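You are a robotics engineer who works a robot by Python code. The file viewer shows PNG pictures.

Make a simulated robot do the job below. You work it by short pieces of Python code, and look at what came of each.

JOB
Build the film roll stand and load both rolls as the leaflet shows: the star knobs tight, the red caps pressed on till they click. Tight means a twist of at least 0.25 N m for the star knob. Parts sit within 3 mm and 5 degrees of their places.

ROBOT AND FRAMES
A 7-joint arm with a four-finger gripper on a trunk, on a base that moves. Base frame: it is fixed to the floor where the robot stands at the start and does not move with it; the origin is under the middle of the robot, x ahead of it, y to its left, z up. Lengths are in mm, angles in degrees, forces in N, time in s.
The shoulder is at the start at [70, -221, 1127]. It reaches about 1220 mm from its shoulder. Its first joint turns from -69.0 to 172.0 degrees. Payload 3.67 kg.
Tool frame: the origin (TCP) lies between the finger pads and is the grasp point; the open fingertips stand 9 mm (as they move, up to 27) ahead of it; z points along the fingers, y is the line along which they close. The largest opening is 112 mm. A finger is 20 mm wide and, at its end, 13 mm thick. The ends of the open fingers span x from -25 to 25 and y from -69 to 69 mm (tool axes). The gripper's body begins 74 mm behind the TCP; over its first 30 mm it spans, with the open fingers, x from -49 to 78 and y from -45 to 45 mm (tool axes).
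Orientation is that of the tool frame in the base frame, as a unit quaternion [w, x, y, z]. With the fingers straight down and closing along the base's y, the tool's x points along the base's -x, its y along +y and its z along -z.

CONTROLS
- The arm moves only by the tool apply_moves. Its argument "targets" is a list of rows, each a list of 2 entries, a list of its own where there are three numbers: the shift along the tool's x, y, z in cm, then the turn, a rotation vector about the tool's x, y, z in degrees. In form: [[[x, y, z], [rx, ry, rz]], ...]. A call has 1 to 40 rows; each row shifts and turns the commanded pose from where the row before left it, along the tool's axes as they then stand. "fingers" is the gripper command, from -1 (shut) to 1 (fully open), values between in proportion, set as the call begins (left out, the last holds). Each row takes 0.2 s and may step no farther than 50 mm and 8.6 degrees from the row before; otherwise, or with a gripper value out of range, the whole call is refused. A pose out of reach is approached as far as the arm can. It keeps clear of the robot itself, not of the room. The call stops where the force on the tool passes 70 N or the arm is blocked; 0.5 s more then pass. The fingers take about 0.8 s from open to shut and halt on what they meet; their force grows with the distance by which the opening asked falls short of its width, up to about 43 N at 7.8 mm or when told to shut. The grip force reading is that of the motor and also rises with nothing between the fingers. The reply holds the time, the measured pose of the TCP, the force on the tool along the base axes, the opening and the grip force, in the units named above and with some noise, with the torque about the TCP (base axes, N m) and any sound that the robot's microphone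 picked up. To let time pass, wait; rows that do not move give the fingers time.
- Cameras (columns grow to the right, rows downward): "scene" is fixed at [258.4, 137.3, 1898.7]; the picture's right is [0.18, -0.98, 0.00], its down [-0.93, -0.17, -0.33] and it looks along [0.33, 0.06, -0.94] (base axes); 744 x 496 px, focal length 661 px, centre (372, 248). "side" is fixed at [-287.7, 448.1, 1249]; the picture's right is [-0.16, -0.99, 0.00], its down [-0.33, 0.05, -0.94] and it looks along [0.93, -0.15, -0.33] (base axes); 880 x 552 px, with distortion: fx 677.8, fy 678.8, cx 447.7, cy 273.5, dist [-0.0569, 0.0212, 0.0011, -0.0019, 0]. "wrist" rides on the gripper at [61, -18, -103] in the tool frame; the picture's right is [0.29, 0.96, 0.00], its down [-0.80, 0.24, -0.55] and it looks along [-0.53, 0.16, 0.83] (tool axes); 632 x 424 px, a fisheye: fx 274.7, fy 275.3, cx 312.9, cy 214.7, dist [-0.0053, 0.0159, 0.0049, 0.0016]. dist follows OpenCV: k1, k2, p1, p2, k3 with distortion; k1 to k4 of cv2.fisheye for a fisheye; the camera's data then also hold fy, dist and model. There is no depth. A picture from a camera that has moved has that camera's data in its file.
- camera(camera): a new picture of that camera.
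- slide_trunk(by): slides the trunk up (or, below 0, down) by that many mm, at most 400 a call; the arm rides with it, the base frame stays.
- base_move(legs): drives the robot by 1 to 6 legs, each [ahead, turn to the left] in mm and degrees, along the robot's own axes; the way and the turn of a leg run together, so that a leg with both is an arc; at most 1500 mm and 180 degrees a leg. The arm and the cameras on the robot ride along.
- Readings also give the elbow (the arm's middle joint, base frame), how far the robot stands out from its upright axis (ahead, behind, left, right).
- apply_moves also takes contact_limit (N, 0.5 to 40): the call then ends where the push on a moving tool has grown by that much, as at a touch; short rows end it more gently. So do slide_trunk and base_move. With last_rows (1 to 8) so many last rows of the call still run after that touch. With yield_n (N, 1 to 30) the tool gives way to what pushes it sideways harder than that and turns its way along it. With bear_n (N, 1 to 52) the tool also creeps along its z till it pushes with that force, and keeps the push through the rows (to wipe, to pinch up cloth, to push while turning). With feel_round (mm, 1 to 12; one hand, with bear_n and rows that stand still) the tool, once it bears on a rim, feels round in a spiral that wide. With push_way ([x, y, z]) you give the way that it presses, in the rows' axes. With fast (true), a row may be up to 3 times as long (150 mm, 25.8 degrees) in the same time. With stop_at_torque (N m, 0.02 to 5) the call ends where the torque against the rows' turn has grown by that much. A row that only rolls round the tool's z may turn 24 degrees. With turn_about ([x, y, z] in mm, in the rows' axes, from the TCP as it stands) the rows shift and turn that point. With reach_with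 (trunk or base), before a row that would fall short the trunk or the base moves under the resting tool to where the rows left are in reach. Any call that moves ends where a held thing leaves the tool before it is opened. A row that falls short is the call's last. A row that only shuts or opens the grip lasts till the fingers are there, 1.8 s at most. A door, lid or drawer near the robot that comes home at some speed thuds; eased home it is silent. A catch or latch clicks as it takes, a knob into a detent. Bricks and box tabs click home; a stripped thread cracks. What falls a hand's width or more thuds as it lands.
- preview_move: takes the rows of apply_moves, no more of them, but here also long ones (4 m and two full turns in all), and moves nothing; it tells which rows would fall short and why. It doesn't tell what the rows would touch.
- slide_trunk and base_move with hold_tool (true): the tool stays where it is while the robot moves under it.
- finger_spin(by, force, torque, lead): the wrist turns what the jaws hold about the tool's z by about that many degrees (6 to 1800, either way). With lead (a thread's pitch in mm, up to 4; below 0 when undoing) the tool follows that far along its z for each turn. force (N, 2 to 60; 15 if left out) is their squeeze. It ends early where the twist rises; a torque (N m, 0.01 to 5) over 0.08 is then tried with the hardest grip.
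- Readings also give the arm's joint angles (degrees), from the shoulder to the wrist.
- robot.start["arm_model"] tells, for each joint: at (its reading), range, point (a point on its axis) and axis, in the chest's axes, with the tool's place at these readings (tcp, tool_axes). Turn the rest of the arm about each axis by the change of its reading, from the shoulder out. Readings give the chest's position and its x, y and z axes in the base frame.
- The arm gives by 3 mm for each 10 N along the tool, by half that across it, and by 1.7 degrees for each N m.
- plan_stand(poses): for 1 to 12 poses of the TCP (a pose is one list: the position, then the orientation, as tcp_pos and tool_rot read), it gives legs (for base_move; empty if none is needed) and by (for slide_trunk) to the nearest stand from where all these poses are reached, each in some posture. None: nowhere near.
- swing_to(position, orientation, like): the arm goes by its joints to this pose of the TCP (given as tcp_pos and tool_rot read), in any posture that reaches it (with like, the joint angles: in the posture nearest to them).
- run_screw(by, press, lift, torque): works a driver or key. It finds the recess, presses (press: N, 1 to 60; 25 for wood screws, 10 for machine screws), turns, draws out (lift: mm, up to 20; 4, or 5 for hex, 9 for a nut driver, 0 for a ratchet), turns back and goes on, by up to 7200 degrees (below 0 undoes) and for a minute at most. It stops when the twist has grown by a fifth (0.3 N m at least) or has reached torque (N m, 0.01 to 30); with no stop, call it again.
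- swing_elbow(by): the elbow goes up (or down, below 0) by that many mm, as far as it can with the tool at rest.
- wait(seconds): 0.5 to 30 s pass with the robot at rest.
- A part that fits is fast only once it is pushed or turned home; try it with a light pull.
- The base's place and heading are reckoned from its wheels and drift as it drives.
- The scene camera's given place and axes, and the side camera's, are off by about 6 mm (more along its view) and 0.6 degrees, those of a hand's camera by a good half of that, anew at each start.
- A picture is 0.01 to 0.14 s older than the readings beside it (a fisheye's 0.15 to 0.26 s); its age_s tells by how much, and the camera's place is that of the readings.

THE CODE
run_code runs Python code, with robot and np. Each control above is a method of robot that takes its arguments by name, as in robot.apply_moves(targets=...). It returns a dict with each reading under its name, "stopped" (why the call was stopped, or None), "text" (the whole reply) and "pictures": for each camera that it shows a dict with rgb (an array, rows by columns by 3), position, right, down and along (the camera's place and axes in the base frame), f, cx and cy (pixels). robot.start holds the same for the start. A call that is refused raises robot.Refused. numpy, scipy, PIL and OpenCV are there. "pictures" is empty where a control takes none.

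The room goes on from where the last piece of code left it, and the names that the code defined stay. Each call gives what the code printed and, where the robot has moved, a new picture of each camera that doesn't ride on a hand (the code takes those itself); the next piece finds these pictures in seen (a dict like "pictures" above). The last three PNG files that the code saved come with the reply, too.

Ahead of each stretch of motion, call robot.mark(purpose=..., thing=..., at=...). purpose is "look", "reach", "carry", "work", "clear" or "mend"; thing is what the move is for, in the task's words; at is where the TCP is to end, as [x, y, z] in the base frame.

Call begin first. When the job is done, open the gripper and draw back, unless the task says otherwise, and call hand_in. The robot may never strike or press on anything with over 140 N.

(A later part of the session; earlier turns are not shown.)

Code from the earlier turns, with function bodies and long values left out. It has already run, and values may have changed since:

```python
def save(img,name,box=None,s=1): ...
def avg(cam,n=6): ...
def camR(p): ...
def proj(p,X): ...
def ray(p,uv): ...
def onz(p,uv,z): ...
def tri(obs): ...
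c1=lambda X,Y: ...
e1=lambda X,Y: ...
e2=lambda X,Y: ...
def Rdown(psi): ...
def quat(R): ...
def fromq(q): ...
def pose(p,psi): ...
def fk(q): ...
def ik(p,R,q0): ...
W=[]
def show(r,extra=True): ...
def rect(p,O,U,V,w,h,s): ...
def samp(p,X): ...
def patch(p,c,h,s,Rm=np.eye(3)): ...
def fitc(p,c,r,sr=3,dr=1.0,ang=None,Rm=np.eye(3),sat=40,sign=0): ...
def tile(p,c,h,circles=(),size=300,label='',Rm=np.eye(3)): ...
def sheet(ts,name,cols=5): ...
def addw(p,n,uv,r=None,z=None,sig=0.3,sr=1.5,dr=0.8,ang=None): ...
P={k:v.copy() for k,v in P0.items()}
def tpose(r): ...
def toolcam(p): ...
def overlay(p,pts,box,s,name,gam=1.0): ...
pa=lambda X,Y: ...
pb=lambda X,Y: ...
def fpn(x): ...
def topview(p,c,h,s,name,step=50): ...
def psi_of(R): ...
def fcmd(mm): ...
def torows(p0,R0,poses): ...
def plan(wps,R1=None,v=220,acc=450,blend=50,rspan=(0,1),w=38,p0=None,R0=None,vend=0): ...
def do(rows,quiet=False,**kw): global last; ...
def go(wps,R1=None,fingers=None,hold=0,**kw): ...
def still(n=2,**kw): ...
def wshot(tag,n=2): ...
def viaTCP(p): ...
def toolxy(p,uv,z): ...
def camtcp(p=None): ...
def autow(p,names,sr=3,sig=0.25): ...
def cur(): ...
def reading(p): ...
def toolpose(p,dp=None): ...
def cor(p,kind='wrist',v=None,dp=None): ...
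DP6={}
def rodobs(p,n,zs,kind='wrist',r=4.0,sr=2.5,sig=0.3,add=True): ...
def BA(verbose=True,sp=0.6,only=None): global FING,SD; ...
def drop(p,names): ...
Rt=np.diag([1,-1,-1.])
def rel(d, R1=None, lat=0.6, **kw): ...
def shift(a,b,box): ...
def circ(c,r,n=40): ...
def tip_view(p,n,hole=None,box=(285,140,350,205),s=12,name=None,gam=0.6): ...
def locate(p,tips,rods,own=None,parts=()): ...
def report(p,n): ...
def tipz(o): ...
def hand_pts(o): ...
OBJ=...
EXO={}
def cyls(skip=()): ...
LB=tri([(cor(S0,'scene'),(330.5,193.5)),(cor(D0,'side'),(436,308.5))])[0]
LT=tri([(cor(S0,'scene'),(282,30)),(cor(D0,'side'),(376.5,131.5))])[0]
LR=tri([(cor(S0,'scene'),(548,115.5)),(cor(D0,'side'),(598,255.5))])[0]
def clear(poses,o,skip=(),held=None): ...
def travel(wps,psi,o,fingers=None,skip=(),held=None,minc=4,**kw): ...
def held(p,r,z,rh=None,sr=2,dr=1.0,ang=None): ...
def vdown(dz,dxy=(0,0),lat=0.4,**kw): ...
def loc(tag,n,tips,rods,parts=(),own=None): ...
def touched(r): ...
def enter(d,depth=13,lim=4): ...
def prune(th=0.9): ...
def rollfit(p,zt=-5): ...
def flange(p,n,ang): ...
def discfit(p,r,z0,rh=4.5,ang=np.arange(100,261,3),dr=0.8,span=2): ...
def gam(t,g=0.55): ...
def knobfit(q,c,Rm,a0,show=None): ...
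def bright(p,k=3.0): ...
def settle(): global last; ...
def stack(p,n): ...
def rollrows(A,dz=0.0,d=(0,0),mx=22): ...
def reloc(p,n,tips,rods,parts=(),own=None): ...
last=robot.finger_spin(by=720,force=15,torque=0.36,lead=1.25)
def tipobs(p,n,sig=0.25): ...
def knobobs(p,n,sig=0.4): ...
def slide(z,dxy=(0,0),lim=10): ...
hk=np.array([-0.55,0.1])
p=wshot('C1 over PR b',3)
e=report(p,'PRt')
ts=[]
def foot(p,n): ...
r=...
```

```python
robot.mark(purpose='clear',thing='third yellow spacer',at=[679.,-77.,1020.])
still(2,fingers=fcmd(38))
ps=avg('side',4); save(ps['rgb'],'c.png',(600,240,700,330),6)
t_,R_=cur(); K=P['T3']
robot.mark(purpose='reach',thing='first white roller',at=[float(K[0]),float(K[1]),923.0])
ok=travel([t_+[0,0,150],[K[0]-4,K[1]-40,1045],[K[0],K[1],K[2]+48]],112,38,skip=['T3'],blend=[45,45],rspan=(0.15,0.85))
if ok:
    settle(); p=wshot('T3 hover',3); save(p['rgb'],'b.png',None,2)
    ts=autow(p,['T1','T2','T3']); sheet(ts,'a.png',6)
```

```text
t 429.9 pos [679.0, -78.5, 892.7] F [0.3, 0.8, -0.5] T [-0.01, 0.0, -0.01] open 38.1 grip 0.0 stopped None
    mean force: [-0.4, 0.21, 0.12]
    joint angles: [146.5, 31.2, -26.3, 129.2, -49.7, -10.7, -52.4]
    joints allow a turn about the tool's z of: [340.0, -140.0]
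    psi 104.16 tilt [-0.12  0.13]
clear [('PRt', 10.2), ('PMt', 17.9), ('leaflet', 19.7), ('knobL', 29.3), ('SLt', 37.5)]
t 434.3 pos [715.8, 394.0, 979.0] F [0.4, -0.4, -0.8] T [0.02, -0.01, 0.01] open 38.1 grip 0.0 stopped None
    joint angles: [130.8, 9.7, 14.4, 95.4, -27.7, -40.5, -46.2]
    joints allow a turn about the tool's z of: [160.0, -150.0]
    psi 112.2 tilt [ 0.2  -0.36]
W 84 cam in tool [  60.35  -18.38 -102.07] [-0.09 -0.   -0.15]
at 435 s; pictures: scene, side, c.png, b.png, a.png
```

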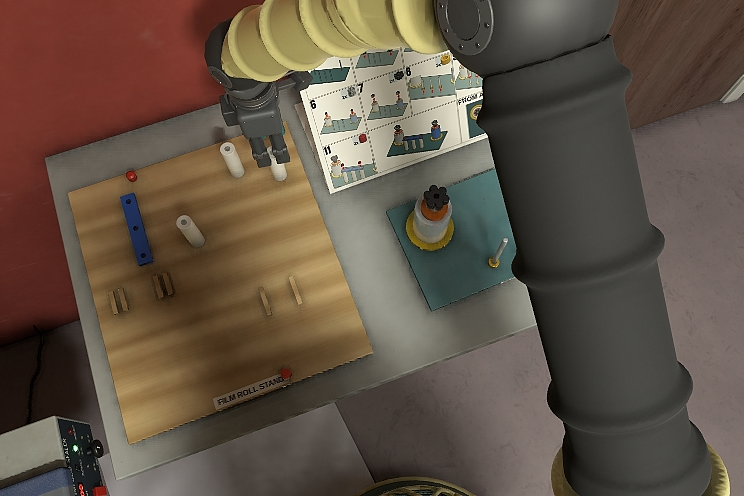

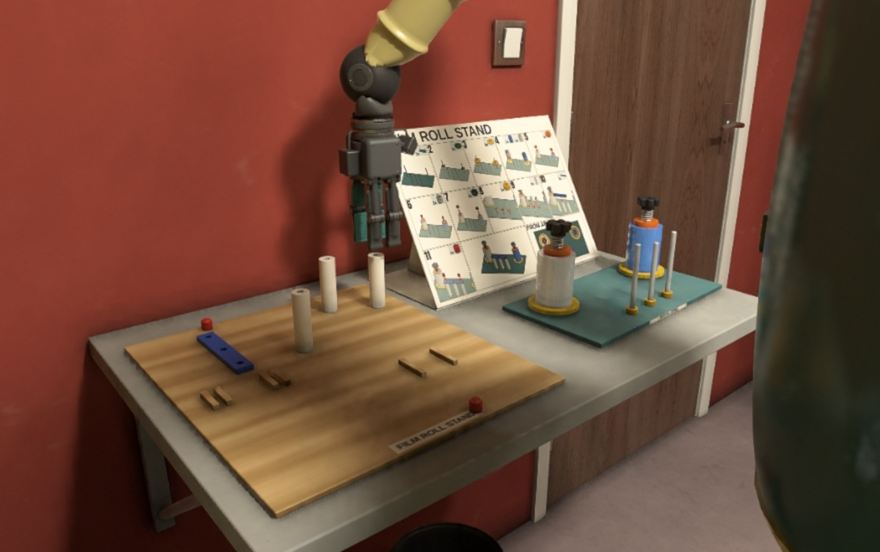

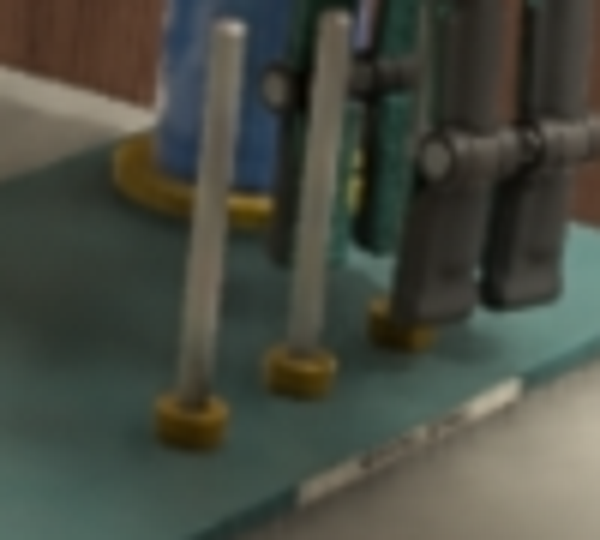

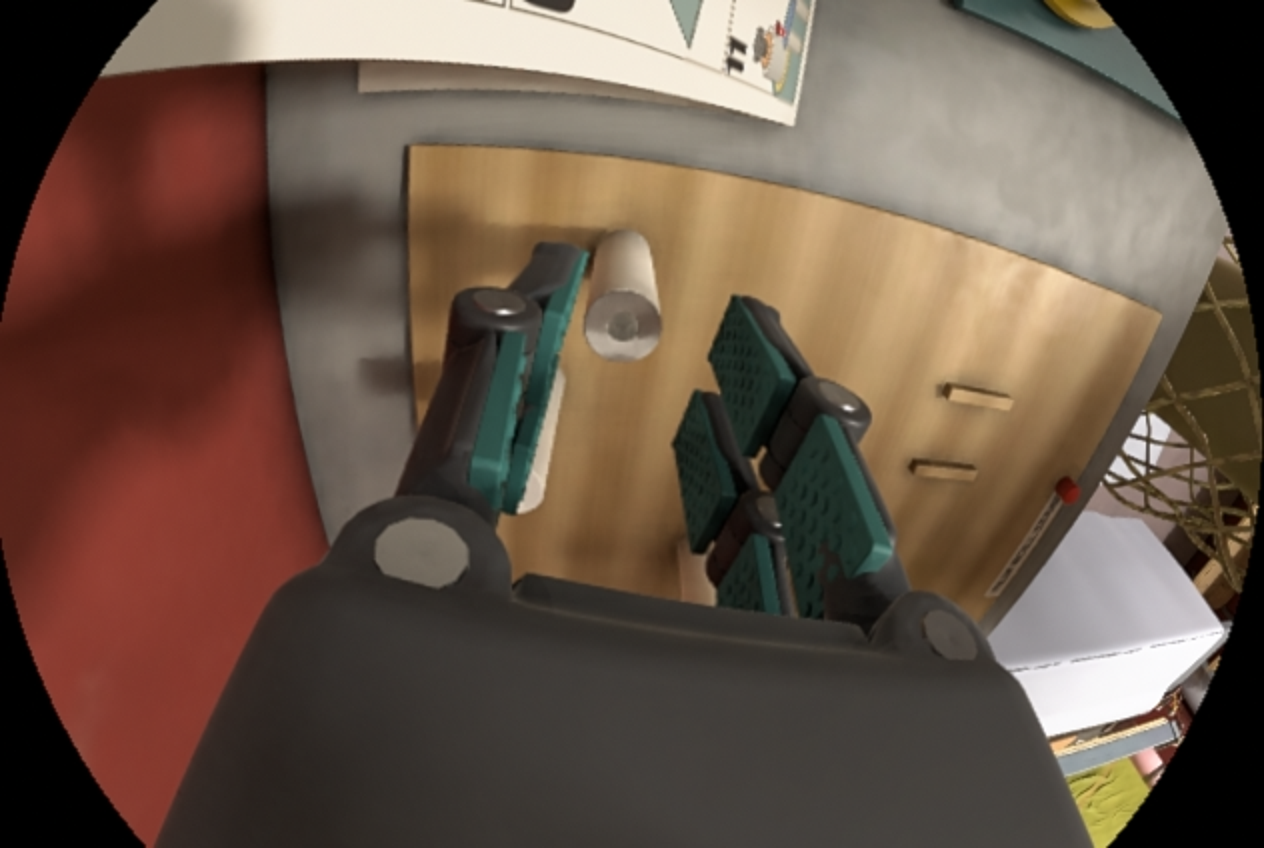

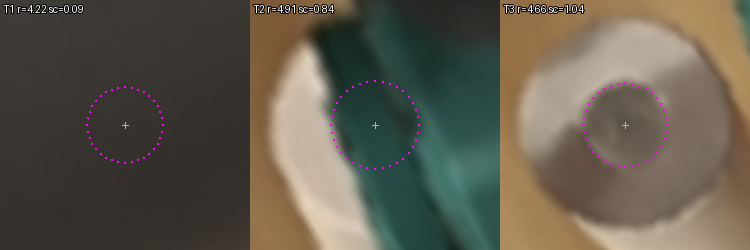

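```python
drop(p,['T1','T2']); BA(False,sp=1.0); e=report(p,'T3'); print(LB,LR,LT)
t_,R_=cur()
for ps_ in (112,100,90):
    rows,poses=plan([t_+R_.apply([e[0],e[1],e[2]+8])],ps_); print(ps_); clear(poses,38,skip=['T3']); clear(poses[-1:]*2,38,skip=['T3'])
overlay(cor(p),np.array([LB+(LT-LB)*a for a in np.linspace(0,1,15)]),(0,0,632,424),2,'b.png');
```

```text
chi2/n 0.52 wrist [-2.11  1.08 -3.73 -0.06  0.16 -0.41] sd [0.12 0.26 0.45 0.02 0.03 0.03] cam in tool [  61.51  -20.36 -107.2 ]
T3 in tool [-1.08 -2.65 47.23] tool [715.92 392.87 977.83] tilt [ 0.2  -0.37]
[701.3  301.91 842.  ] [919.72 -53.96 842.76] [ 827.81  379.39 1103.76]
112
clear [('leaflet', 0.5), ('T2', 32.5), ('T1', 123.4), ('knobL', 170.1), ('rollL', 173.1)]
clear [('leaflet', 1.9), ('T2', 32.5), ('T1', 123.4), ('knobL', 170.1), ('rollL', 173.1)]
100
clear [('leaflet', 3.3), ('T2', 35.0), ('T1', 121.6), ('knobL', 164.8), ('rollL', 171.1)]
clear [('leaflet', 3.3), ('T2', 37.1), ('T1', 121.6), ('knobL', 164.8), ('rollL', 171.1)]
90
clear [('leaflet', 11.7), ('T2', 35.9), ('T1', 120.4), ('knobL', 158.1), ('rollL', 165.1)]
clear [('leaflet', 11.7), ('T2', 36.6), ('T1', 120.4), ('knobL', 158.1), ('rollL', 165.1)]
at 435 s; pictures: b.png
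```

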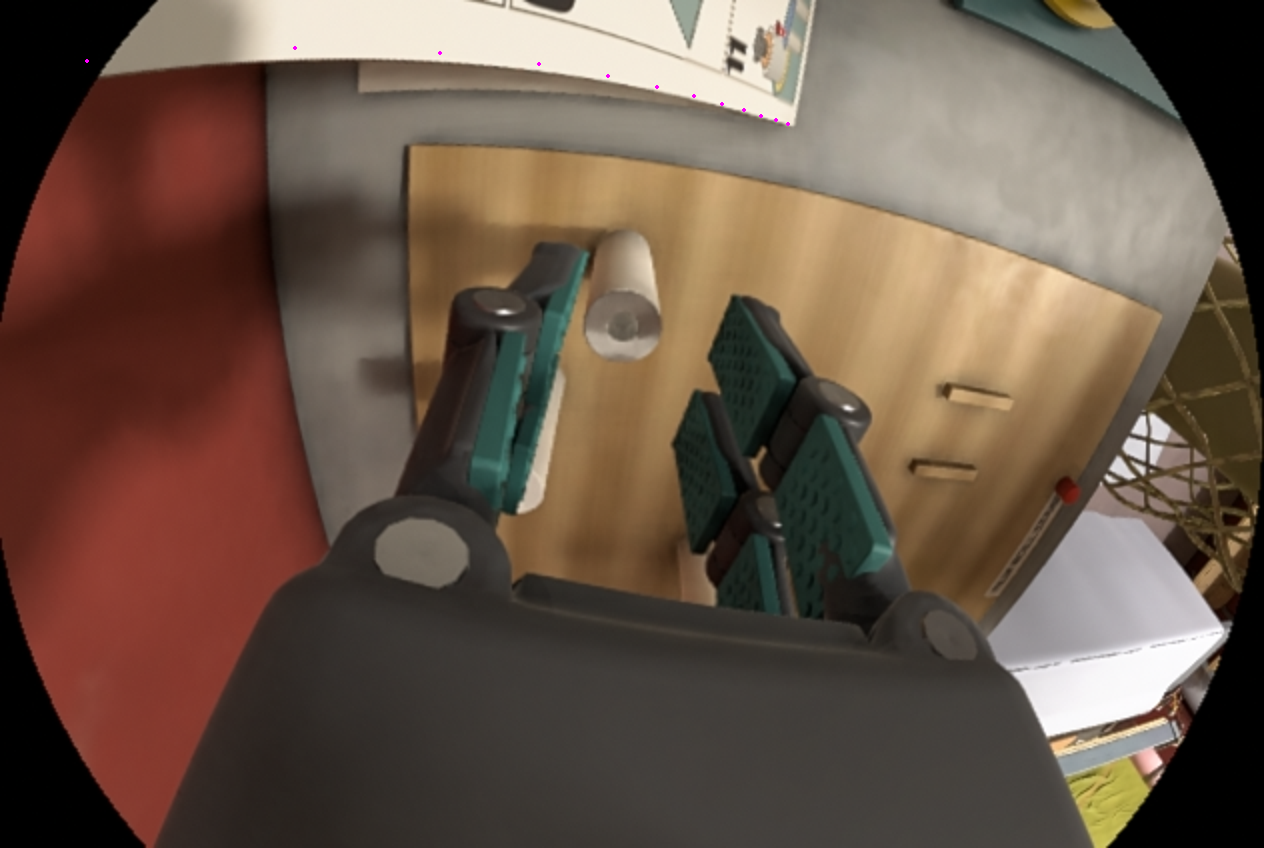

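```python
d=R_.apply([e[0],e[1],e[2]]); 
ok=travel([t_+[d[0],d[1],-18],t_+d+[0,0,-8]],72,38,skip=['T3'],blend=12,rspan=(0,0.75),v=90,acc=250,minc=12)
if ok:
    settle(); p=wshot('T3 low',3); q=cor(p,'tool'); zt=P['T3'][2]-cur()[0][2]
    c,rr,sc=fitc(q,[0,0,-zt],4.66,sr=3.5,dr=0.2,Rm=Rt); print(c,rr,sc); tile(q,c,20,[(c,rr),(c,12)],400,Rm=Rt).save('a.png'); save(p['rgb'],'b.png',None,2)
```

```text
clear [('leaflet', 21.2), ('T2', 29.4), ('T1', 121.8), ('knobL', 154.9), ('rollL', 162.2)]
t 436.9 pos [717.2, 396.2, 922.8] F [-0.3, 0.2, 0.5] T [0.03, -0.02, -0.05] open 38.1 grip 0.1 stopped None
    joint angles: [127.3, 2.7, 7.0, 94.2, -13.1, -34.0, -17.0]
    joints allow a turn about the tool's z of: [140.0, -190.0]
    psi 71.89 tilt [0.21 0.01]
W 85 cam in tool [  60.67  -19.57 -102.67] [-0.07  0.1  -0.04]
[ 0.02  0.15 -8.06] 4.632395833333334 1.4572850921012017
at 437 s; pictures: scene, side, a.png, b.png
```

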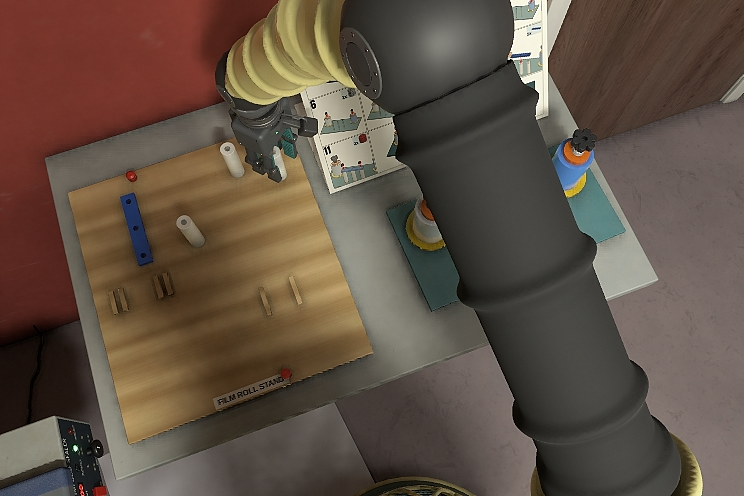

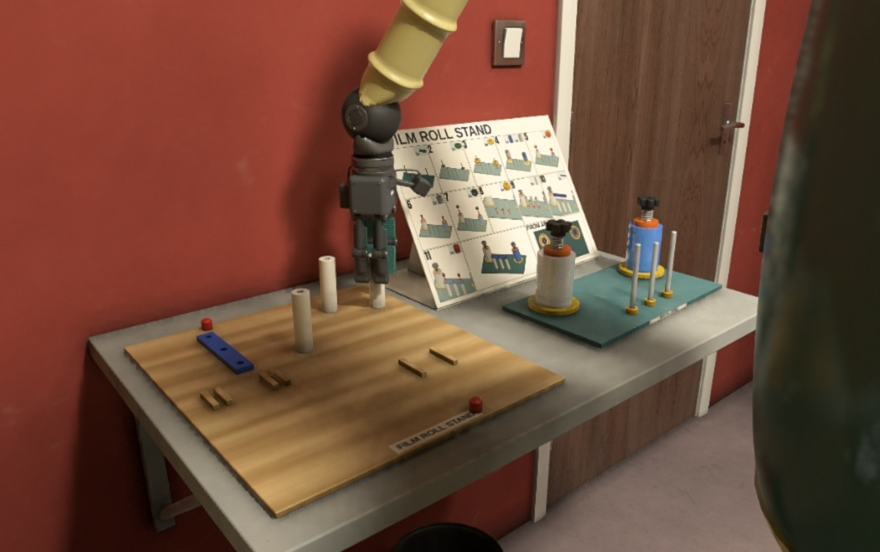

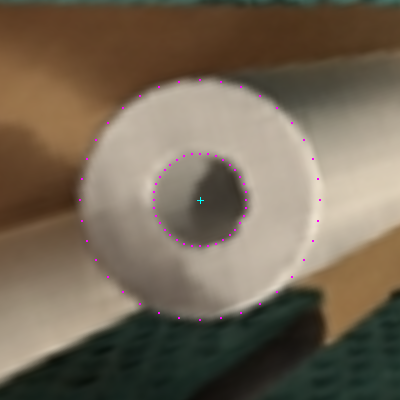

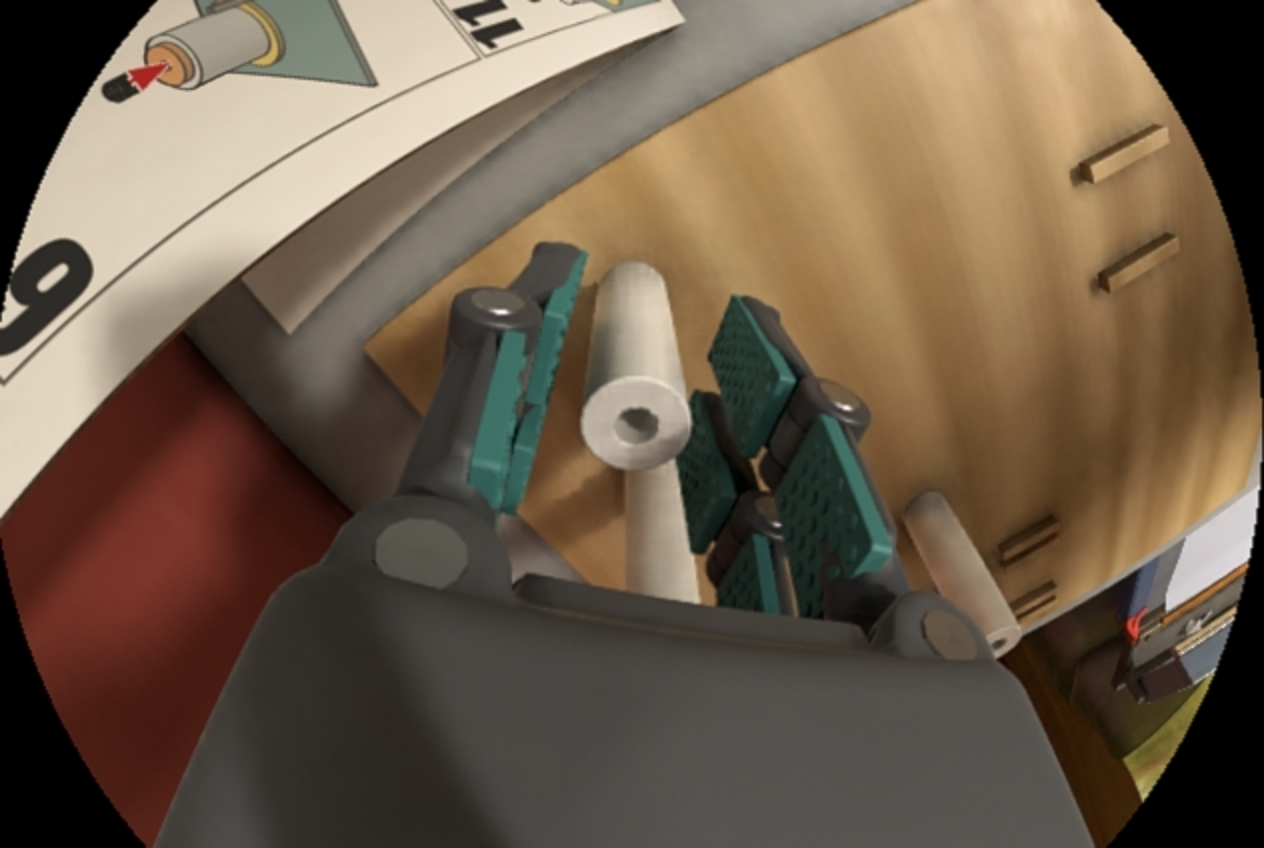

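```python
def rollerfit(p,zt=-8.0,L=84):
    q=cor(p,'tool'); c,rr,sc=fitc(q,[0,0,zt],4.66,sr=2.5,dr=0.2,Rm=Rt); co,ro,so=fitc(q,c,12.1,sr=1,dr=0.3,Rm=Rt,ang=np.r_[np.arange(-40,30,3),np.arange(150,230,3)])
    cb,rb,sb=fitc(q,[0,0,zt+L],12.1,sr=2.5,dr=0,Rm=Rt,ang=np.arange(-70,62,3))
    print('top',c,round(rr,2),'outer',co,round(ro,2),'bottom',cb,round(sb,2))
    return c,cb,[tile(q,c,16,[(c,rr),(co,ro)],250,Rm=Rt),tile(q,cb,16,[(cb,rb)],250,Rm=Rt)]
p0=p; c0,cb0,ts=rollerfit(p0)
still(2,fingers=fcmd(14)); settle(); p=wshot('T3 held',3); c,cb,t2=rollerfit(p); ts+=t2; show(last)
if 18<last['opening']<25:
    OBJ.pop('T3'); hk=np.array([0.,0.]); t_,R_=cur(); S=P['PLt']
    robot.mark(purpose='carry',thing='first white roller',at=[float(S[0]),float(S[1]),932.5])
    psi=118; tgt=np.array([S[0],S[1],1056.])
    ok=travel([t_+[-2,0,95],[645,190,1098],[tgt[0],tgt[1],1098],tgt],psi,22,held=(12,76),blend=[55,70,24],rspan=(0.25,0.85),minc=10)
    if ok:
        settle(); p=wshot('T3 over PL',3)
        overlay(cor(p),np.array([P[n] for n in ['KL','KR','PLt','PMt','PRt']]),(0,0,632,424),2,'b.png')
        c,cb,t2=rollerfit(p); ts+=t2+[tipobs(p,'PMt'),tipobs(p,'PRt'),knobobs(p,'KL')]
sheet(ts,'a.png',5)
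```

```text
top [-0.02  0.16 -8.  ] 4.64 outer [ 0.19  0.17 -8.  ] 12.07 bottom [ 0.17  0.19 76.  ] 1.29
t 438.5 pos [716.9, 395.8, 922.5] F [-0.3, 1.1, 0.7] T [-0.02, -0.01, -0.01] open 19.7 grip 24.7 stopped None
    mean force: [-0.17, 0.15, 0.46]
    joint angles: [127.3, 2.7, 7.0, 94.3, -13.1, -33.9, -17.0]
    joints allow a turn about the tool's z of: [140.0, -190.0]
    psi 71.91 tilt [ 0.16 -0.03]
W 86 cam in tool [  60.67  -19.57 -102.77] [-0.05  0.09 -0.04]
top [-0.24 -0.03 -8.  ] 4.48 outer [-0.33  0.09 -8.  ] 12.19 bottom [-0.22  0.64 76.  ] 1.23
t 439.0 pos [717.0, 395.8, 922.5] F [0.2, 0.6, 1.8] T [0.02, -0.03, -0.03] open 19.7 grip 24.7 stopped None
    mean force: [0.0, 0.26, 0.69]
    joint angles: [127.3, 2.7, 7.0, 94.2, -13.1, -33.9, -17.0]
clear [('PLt', 21.1), ('leaflet', 24.5), ('T2', 29.7), ('knobL', 32.7), ('SLt', 43.0)]
t 442.5 pos [621.9, 10.8, 1054.1] F [-0.6, -0.5, -0.9] T [-0.05, -0.04, 0.02] open 19.7 grip 25.2 stopped None
    joint angles: [165.2, 22.1, -17.7, 136.0, -35.7, -27.0, -67.0]
    joints allow a turn about the tool's z of: [210.0, -120.0]
    psi 117.81 tilt [-0.06  0.19]
W 87 cam in tool [  60.38  -18.36 -101.35] [ 0.07  0.03 -0.06]
top [-0.55  0.3  -8.  ] 4.65 outer [-0.08  0.03 -8.  ] 12.22 bottom [-0.12  0.55 76.  ] 1.29
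at 443 s; pictures: scene, side, b.png, a.png
```

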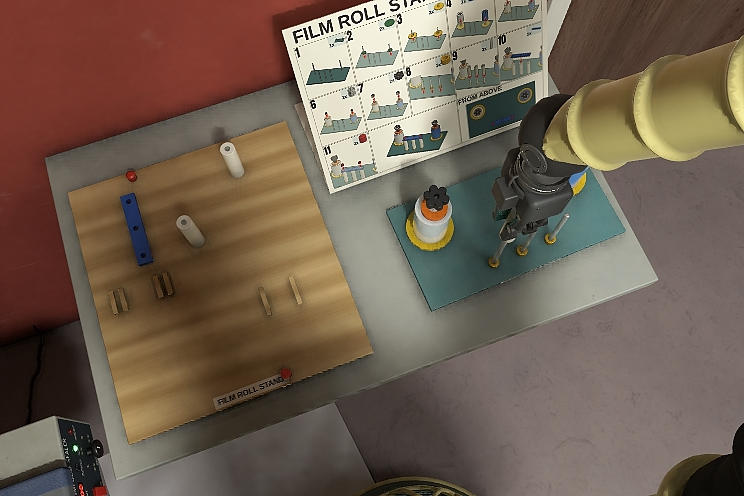

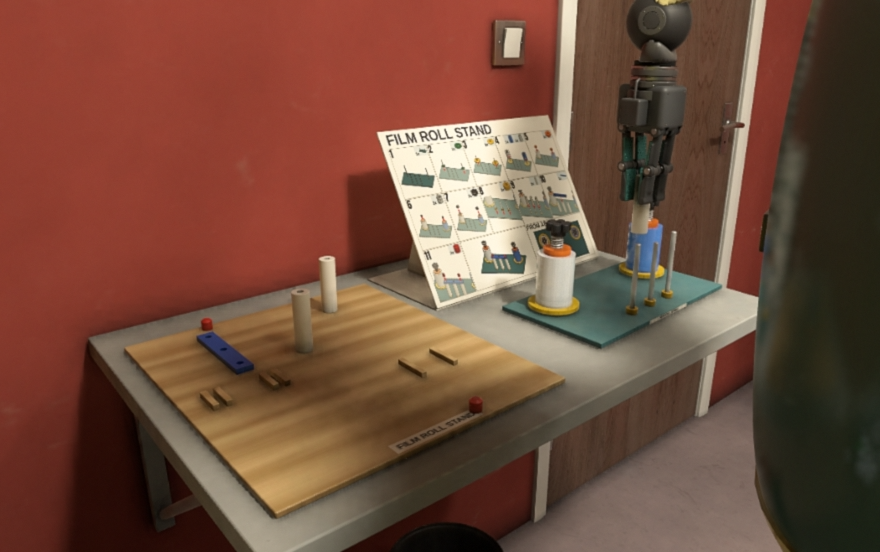

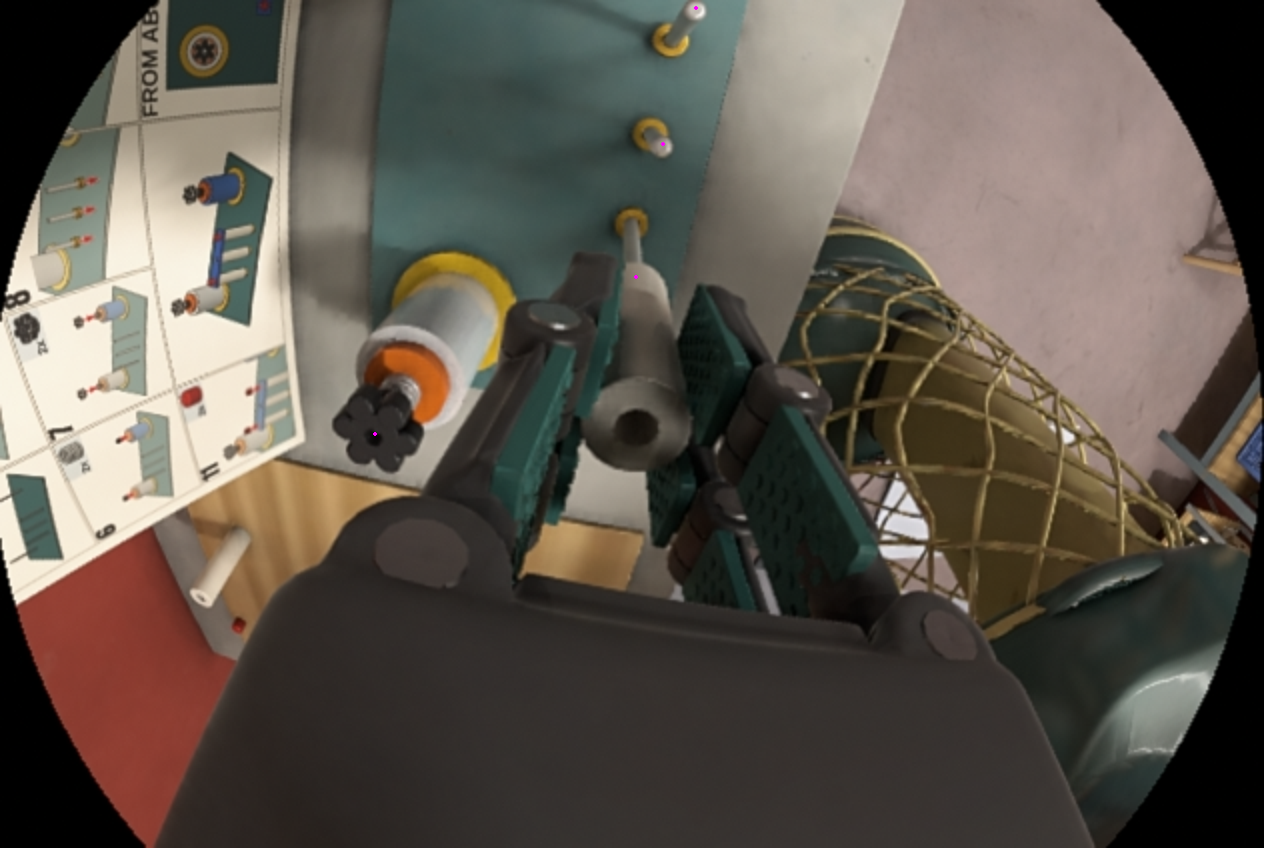

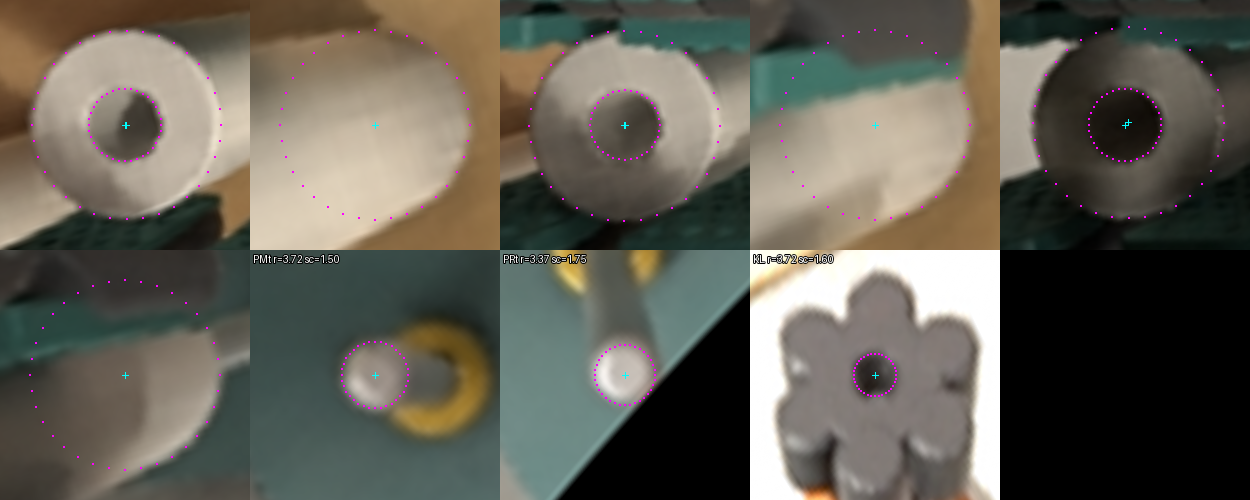

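```python
ts=[rodobs(p,'PLt',[880,900,920],sr=3.0)]; BA(False,sp=1.0); e=report(p,'PLt'); hk=np.array([-0.2,0.25])
vdown(e[2]-81,e[:2]-hk,v=50,acc=150); settle()
p=wshot('T3 over PL b',3); ts+=[tipobs(p,'PMt'),knobobs(p,'KL'),rodobs(p,'PLt',[875,890,905],sr=3.0)]; BA(False,sp=1.0); e=report(p,'PLt'); sheet(ts,'a.png',7)
if np.linalg.norm(e[:2]-hk)<1.8:
    r=enter(e[:2]-hk,depth=15,lim=4); print(cur()[0])
```

```text
PLt [(880, np.float64(-1.0), 4.2), (900, np.float64(-0.9), 4.2), (920, np.float64(-1.0), 4.0)]
chi2/n 0.53 wrist [-2.12  1.07 -3.75 -0.05  0.16 -0.41] sd [0.12 0.26 0.45 0.02 0.03 0.03] cam in tool [  61.52  -20.38 -107.21]
PLt in tool [-0.21  1.24 93.35] tool [ 623.68    9.98 1052.34] tilt [-0.13  0.12]
t 444.1 pos [622.3, 10.2, 1041.8] F [-0.4, -0.1, -0.2] T [0.0, 0.02, 0.01] open 19.7 grip 24.7 stopped None
    joint angles: [163.7, 21.9, -17.9, 136.3, -36.2, -25.2, -66.6]
    joints allow a turn about the tool's z of: [220.0, -130.0]
    psi 117.82 tilt [-0.15  0.27]
W 88 cam in tool [  61.95  -18.8  -104.18] [-0.03  0.09 -0.02]
PLt [(875, np.float64(-1.26), 4.1), (890, np.float64(-1.1), 4.2), (905, np.float64(-1.16), 4.0)]
chi2/n 0.52 wrist [-2.11  1.07 -3.73 -0.05  0.16 -0.41] sd [0.12 0.26 0.45 0.02 0.03 0.03] cam in tool [  61.51  -20.37 -107.19]
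PLt in tool [ 0.19 -0.48 82.98] tool [ 622.      9.38 1041.96] tilt [-0.16  0.25]
t 447.4 pos [622.4, 9.0, 1028.7] F [0.1, 0.1, -0.2] T [-0.02, -0.01, -0.01] open 19.7 grip 24.9 stopped None
    joint angles: [161.7, 21.9, -18.0, 136.3, -36.7, -23.2, -66.2]
    joints allow a turn about the tool's z of: [230.0, -130.0]
    psi 117.8 tilt [-0.07  0.25]
[ 622.88    9.31 1028.53]
at 447 s; pictures: scene, side, a.png
```

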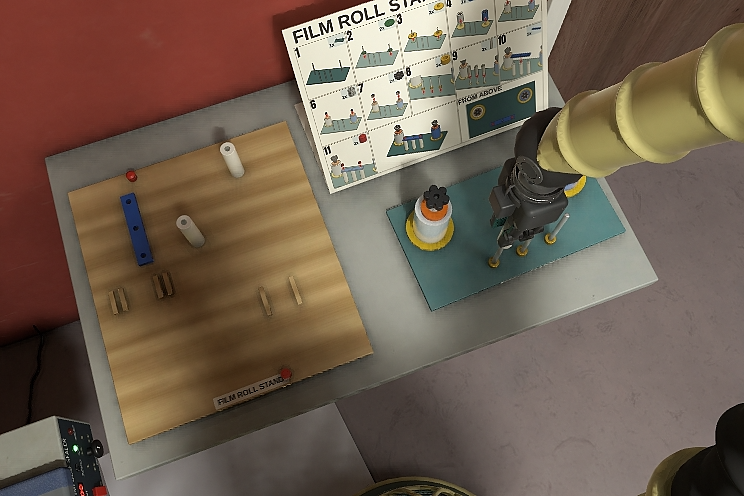

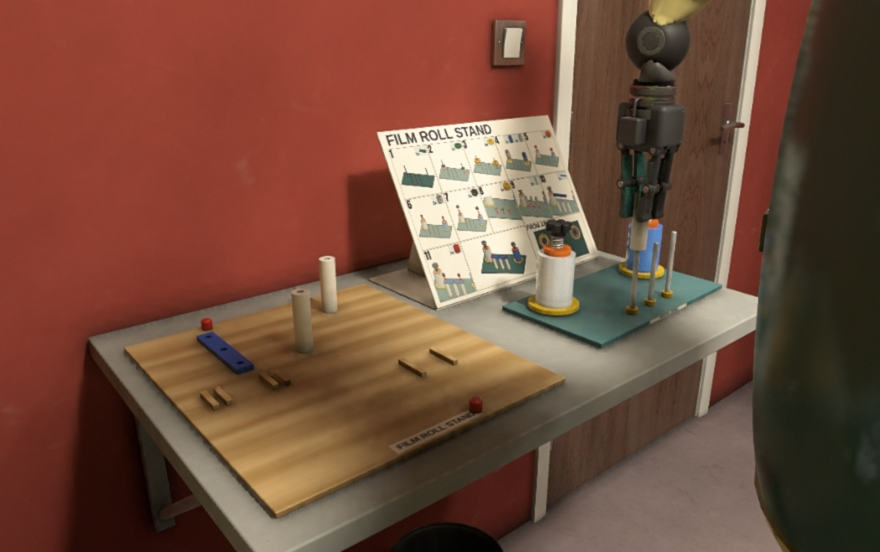

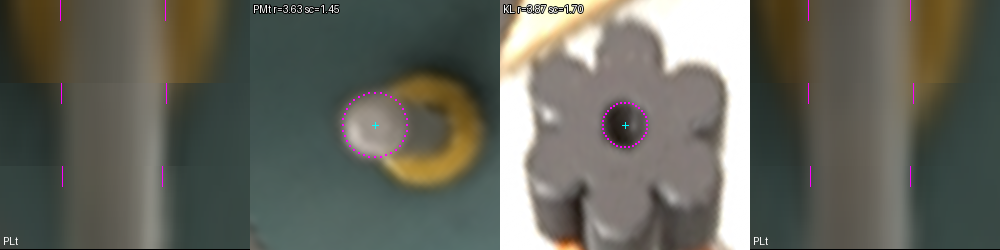

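```python
t_,R_=cur(); r=go([[P['PLt'][0]+0.2,P['PLt'][1]-0.1,930.5]],None,v=60,acc=200,contact_limit=7); print(cur()[0])
if cur()[0][2]<935:
    robot.mark(purpose='clear',thing='first white roller',at=[622.,10.,1020.])
    still(2,fingers=fcmd(38)); EXO['rolL']=(P['PLt'][:2].copy(),12,941)
    t_,R_=cur(); K=P['T2']
    robot.mark(purpose='reach',thing='second white roller',at=[float(K[0]),float(K[1]),923.0])
    ok=travel([t_+[0,0,112],[K[0]-8,K[1]-40,1040],[K[0],K[1],K[2]+48]],90,38,skip=['T2'],blend=[45,45],rspan=(0.12,0.7),minc=6)
    if ok:
        settle(); p=wshot('T2 hover',3); save(p['rgb'],'b.png',None,2)
        ts=autow(p,['T2']); sheet(ts,'a.png',6); BA(False,sp=1.0); e=report(p,'T2')
        t_,R_=cur(); rows,poses=plan([t_+R_.apply([e[0],e[1],e[2]+8])],90); clear(poses,38,skip=['T2'])
```

```text
t 452.1 pos [621.7, 7.8, 933.2] F [-0.2, 1.0, 1.7] T [0.03, 0.03, 0.04] open 19.7 grip 24.7 stopped stopped in row 10: the force on the tool changed by as much as was asked; the commanded pose now lies on the row's line, as far along as the tool got
    joint angles: [147.1, 20.1, -18.2, 135.4, -39.2, -9.2, -63.4]
    joints allow a turn about the tool's z of: [340.0, -140.0]
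    stopped in row 10: the force on the tool changed by as much as was asked; the commanded pose now lies on the row's line, as far along as the tool got
    psi 117.83 tilt [-0.13  0.21]
[622.15   8.35 933.37]
t 452.8 pos [621.1, 8.8, 931.9] F [-0.3, -0.3, 0.6] T [-0.01, 0.04, 0.0] open 38.2 grip 0.0 stopped None
    mean force: [-0.49, 0.07, 0.44]
    joint angles: [147.0, 20.0, -18.1, 135.5, -39.2, -9.0, -63.3]
    joints allow a turn about the tool's z of: [340.0, -140.0]
    psi 117.81 tilt [-0.12  0.24]
clear [('rolL', 6.5), ('PLt', 14.5), ('PMt', 24.9), ('knobL', 28.3), ('SLt', 36.5)]
t 456.5 pos [709.7, 470.4, 978.8] F [-0.4, 0.2, 0.4] T [0.0, 0.0, -0.03] open 38.2 grip 0.1 stopped None
    joint angles: [128.2, -1.6, 9.3, 86.2, -9.7, -42.9, -34.1]
    joints allow a turn about the tool's z of: [110.0, -170.0]
    psi 90.09 tilt [ 0.02 -0.28]
W 89 cam in tool [  60.76  -18.66 -102.82] [ 0.08 -0.03  0.03]
chi2/n 0.52 wrist [-2.12  1.07 -3.75 -0.05  0.15 -0.41] sd [0.12 0.26 0.45 0.02 0.03 0.03] cam in tool [  61.52  -20.38 -107.21]
T2 in tool [ 0.85 -0.21 47.23] tool [710.77 470.24 978.06] tilt [ 0.05 -0.26]
clear [('leaflet', 29.8), ('T1', 84.2), ('B1', 146.4), ('R1', 147.2), ('B2', 147.7)]
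at 457 s; pictures: scene, side, b.png, a.png
```

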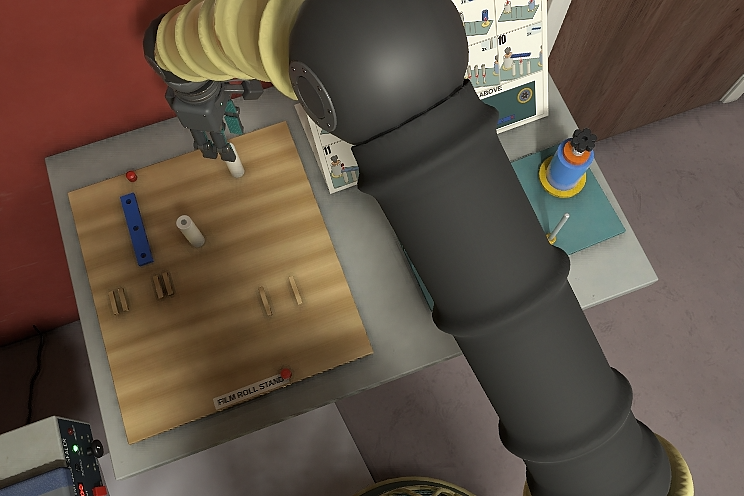

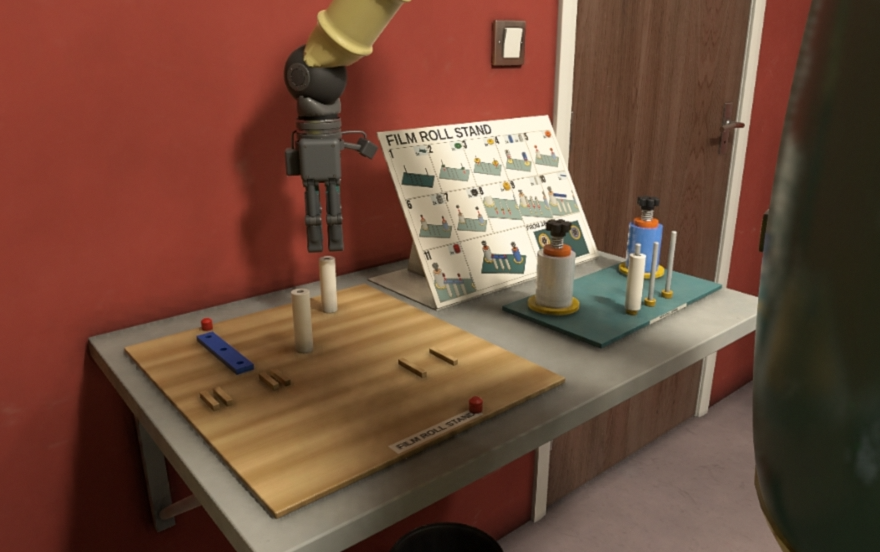

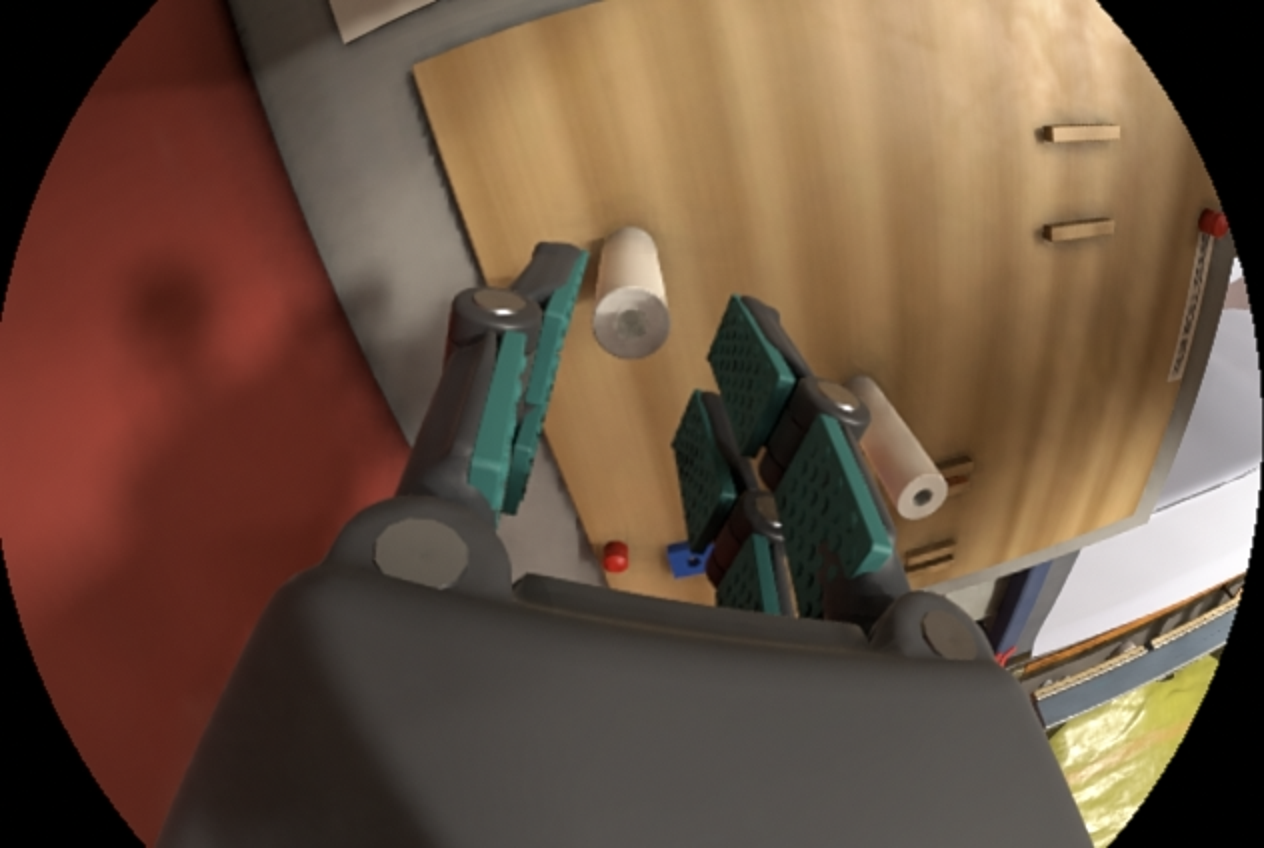

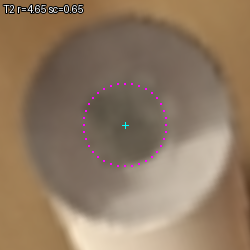

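```python
rel([e[0],e[1],e[2]+8],90,v=100,acc=280); print(cur()[0]); zt=cur()[0][2]-P['T2'][2]
still(2,fingers=fcmd(14)); settle(); p=wshot('T2 held',3); c,cb,ts=rollerfit(p,zt); show(last)
if 18<last['opening']<25:
    OBJ.pop('T2'); t_,R_=cur(); S=P['PMt']
    robot.mark(purpose='carry',thing='second white roller',at=[float(S[0]),float(S[1]),932.5])
    psi=118; tgt=np.array([S[0],S[1],1050.])
    ok=travel([t_+[-2,0,100],[640,210,1100],[tgt[0],tgt[1],1098],tgt],psi,22,held=(12,76),blend=[55,70,28],rspan=(0.25,0.85),minc=10)
    if ok:
        settle(); p=wshot('T2 over PM',3)
        overlay(cor(p),np.array([P[n] for n in ['KL','KR','PLt','PMt','PRt']]),(0,0,632,424),2,'b.png')
        c,cb,t2=rollerfit(p,zt); ts+=t2+[tipobs(p,'PRt'),rodobs(p,'PMt',[880,900,915],sr=3.0)]
sheet(ts,'a.png',6)
```

```text
t 458.4 pos [710.8, 470.1, 924.1] F [-0.2, 0.2, -0.6] T [-0.05, 0.01, 0.0] open 38.2 grip 0.1 stopped None
    joint angles: [124.0, -1.6, 8.9, 85.8, -10.1, -38.8, -34.0]
    joints allow a turn about the tool's z of: [120.0, -170.0]
    psi 90.08 tilt [-0.05  0.26]
[711.19 469.57 923.45]
t 460.0 pos [709.5, 469.0, 924.4] F [-0.6, 0.4, 3.4] T [-0.07, 0.05, 0.01] open 22.3 grip 40.9 stopped None
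    mean force: [-0.29, -0.34, 0.55]
    joint angles: [124.0, -1.6, 9.0, 85.8, -10.1, -38.9, -34.0]
    joints allow a turn about the tool's z of: [120.0, -170.0]
    psi 90.06 tilt [-0.16  0.17]
W 90 cam in tool [  60.71  -19.71 -102.43] [0.01 0.01 0.12]
top [-0.48  0.59 -7.39] 4.47 outer [-0.77  0.46 -7.39] 12.19 bottom [-1.42 -0.   76.61] 1.07
t 460.5 pos [709.5, 469.0, 924.4] F [-0.2, -0.5, 3.3] T [-0.03, 0.0, 0.01] open 22.3 grip 41.2 stopped None
    mean force: [-0.81, 0.01, 3.11]
    joint angles: [124.0, -1.6, 9.0, 85.8, -10.1, -38.9, -34.0]
clear [('PMt', 22.5), ('leaflet', 30.1), ('knobL', 35.1), ('PLt', 38.8), ('PRt', 38.9)]
t 464.8 pos [649.9, -32.4, 1050.7] F [-0.2, -0.5, -0.4] T [0.01, 0.01, 0.0] open 22.3 grip 41.3 stopped None
    joint angles: [165.3, 22.0, -24.5, 134.0, -30.8, -26.2, -77.9]
    joints allow a turn about the tool's z of: [240.0, -110.0]
    psi 117.87 tilt [-0.02  0.06]
W 91 cam in tool [  62.15  -19.74 -105.03] [ 0.03 -0.08 -0.01]
top [-1.16  0.12 -7.39] 4.54 outer [-1.15  0.24 -7.39] 11.67 bottom [-1.19  0.1  76.61] 1.35
PMt [(880, np.float64(-0.46), 4.2), (900, np.float64(-0.44), 4.2), (915, np.float64(-0.5), 4.1)]
at 465 s; pictures: scene, side, b.png, a.png
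```

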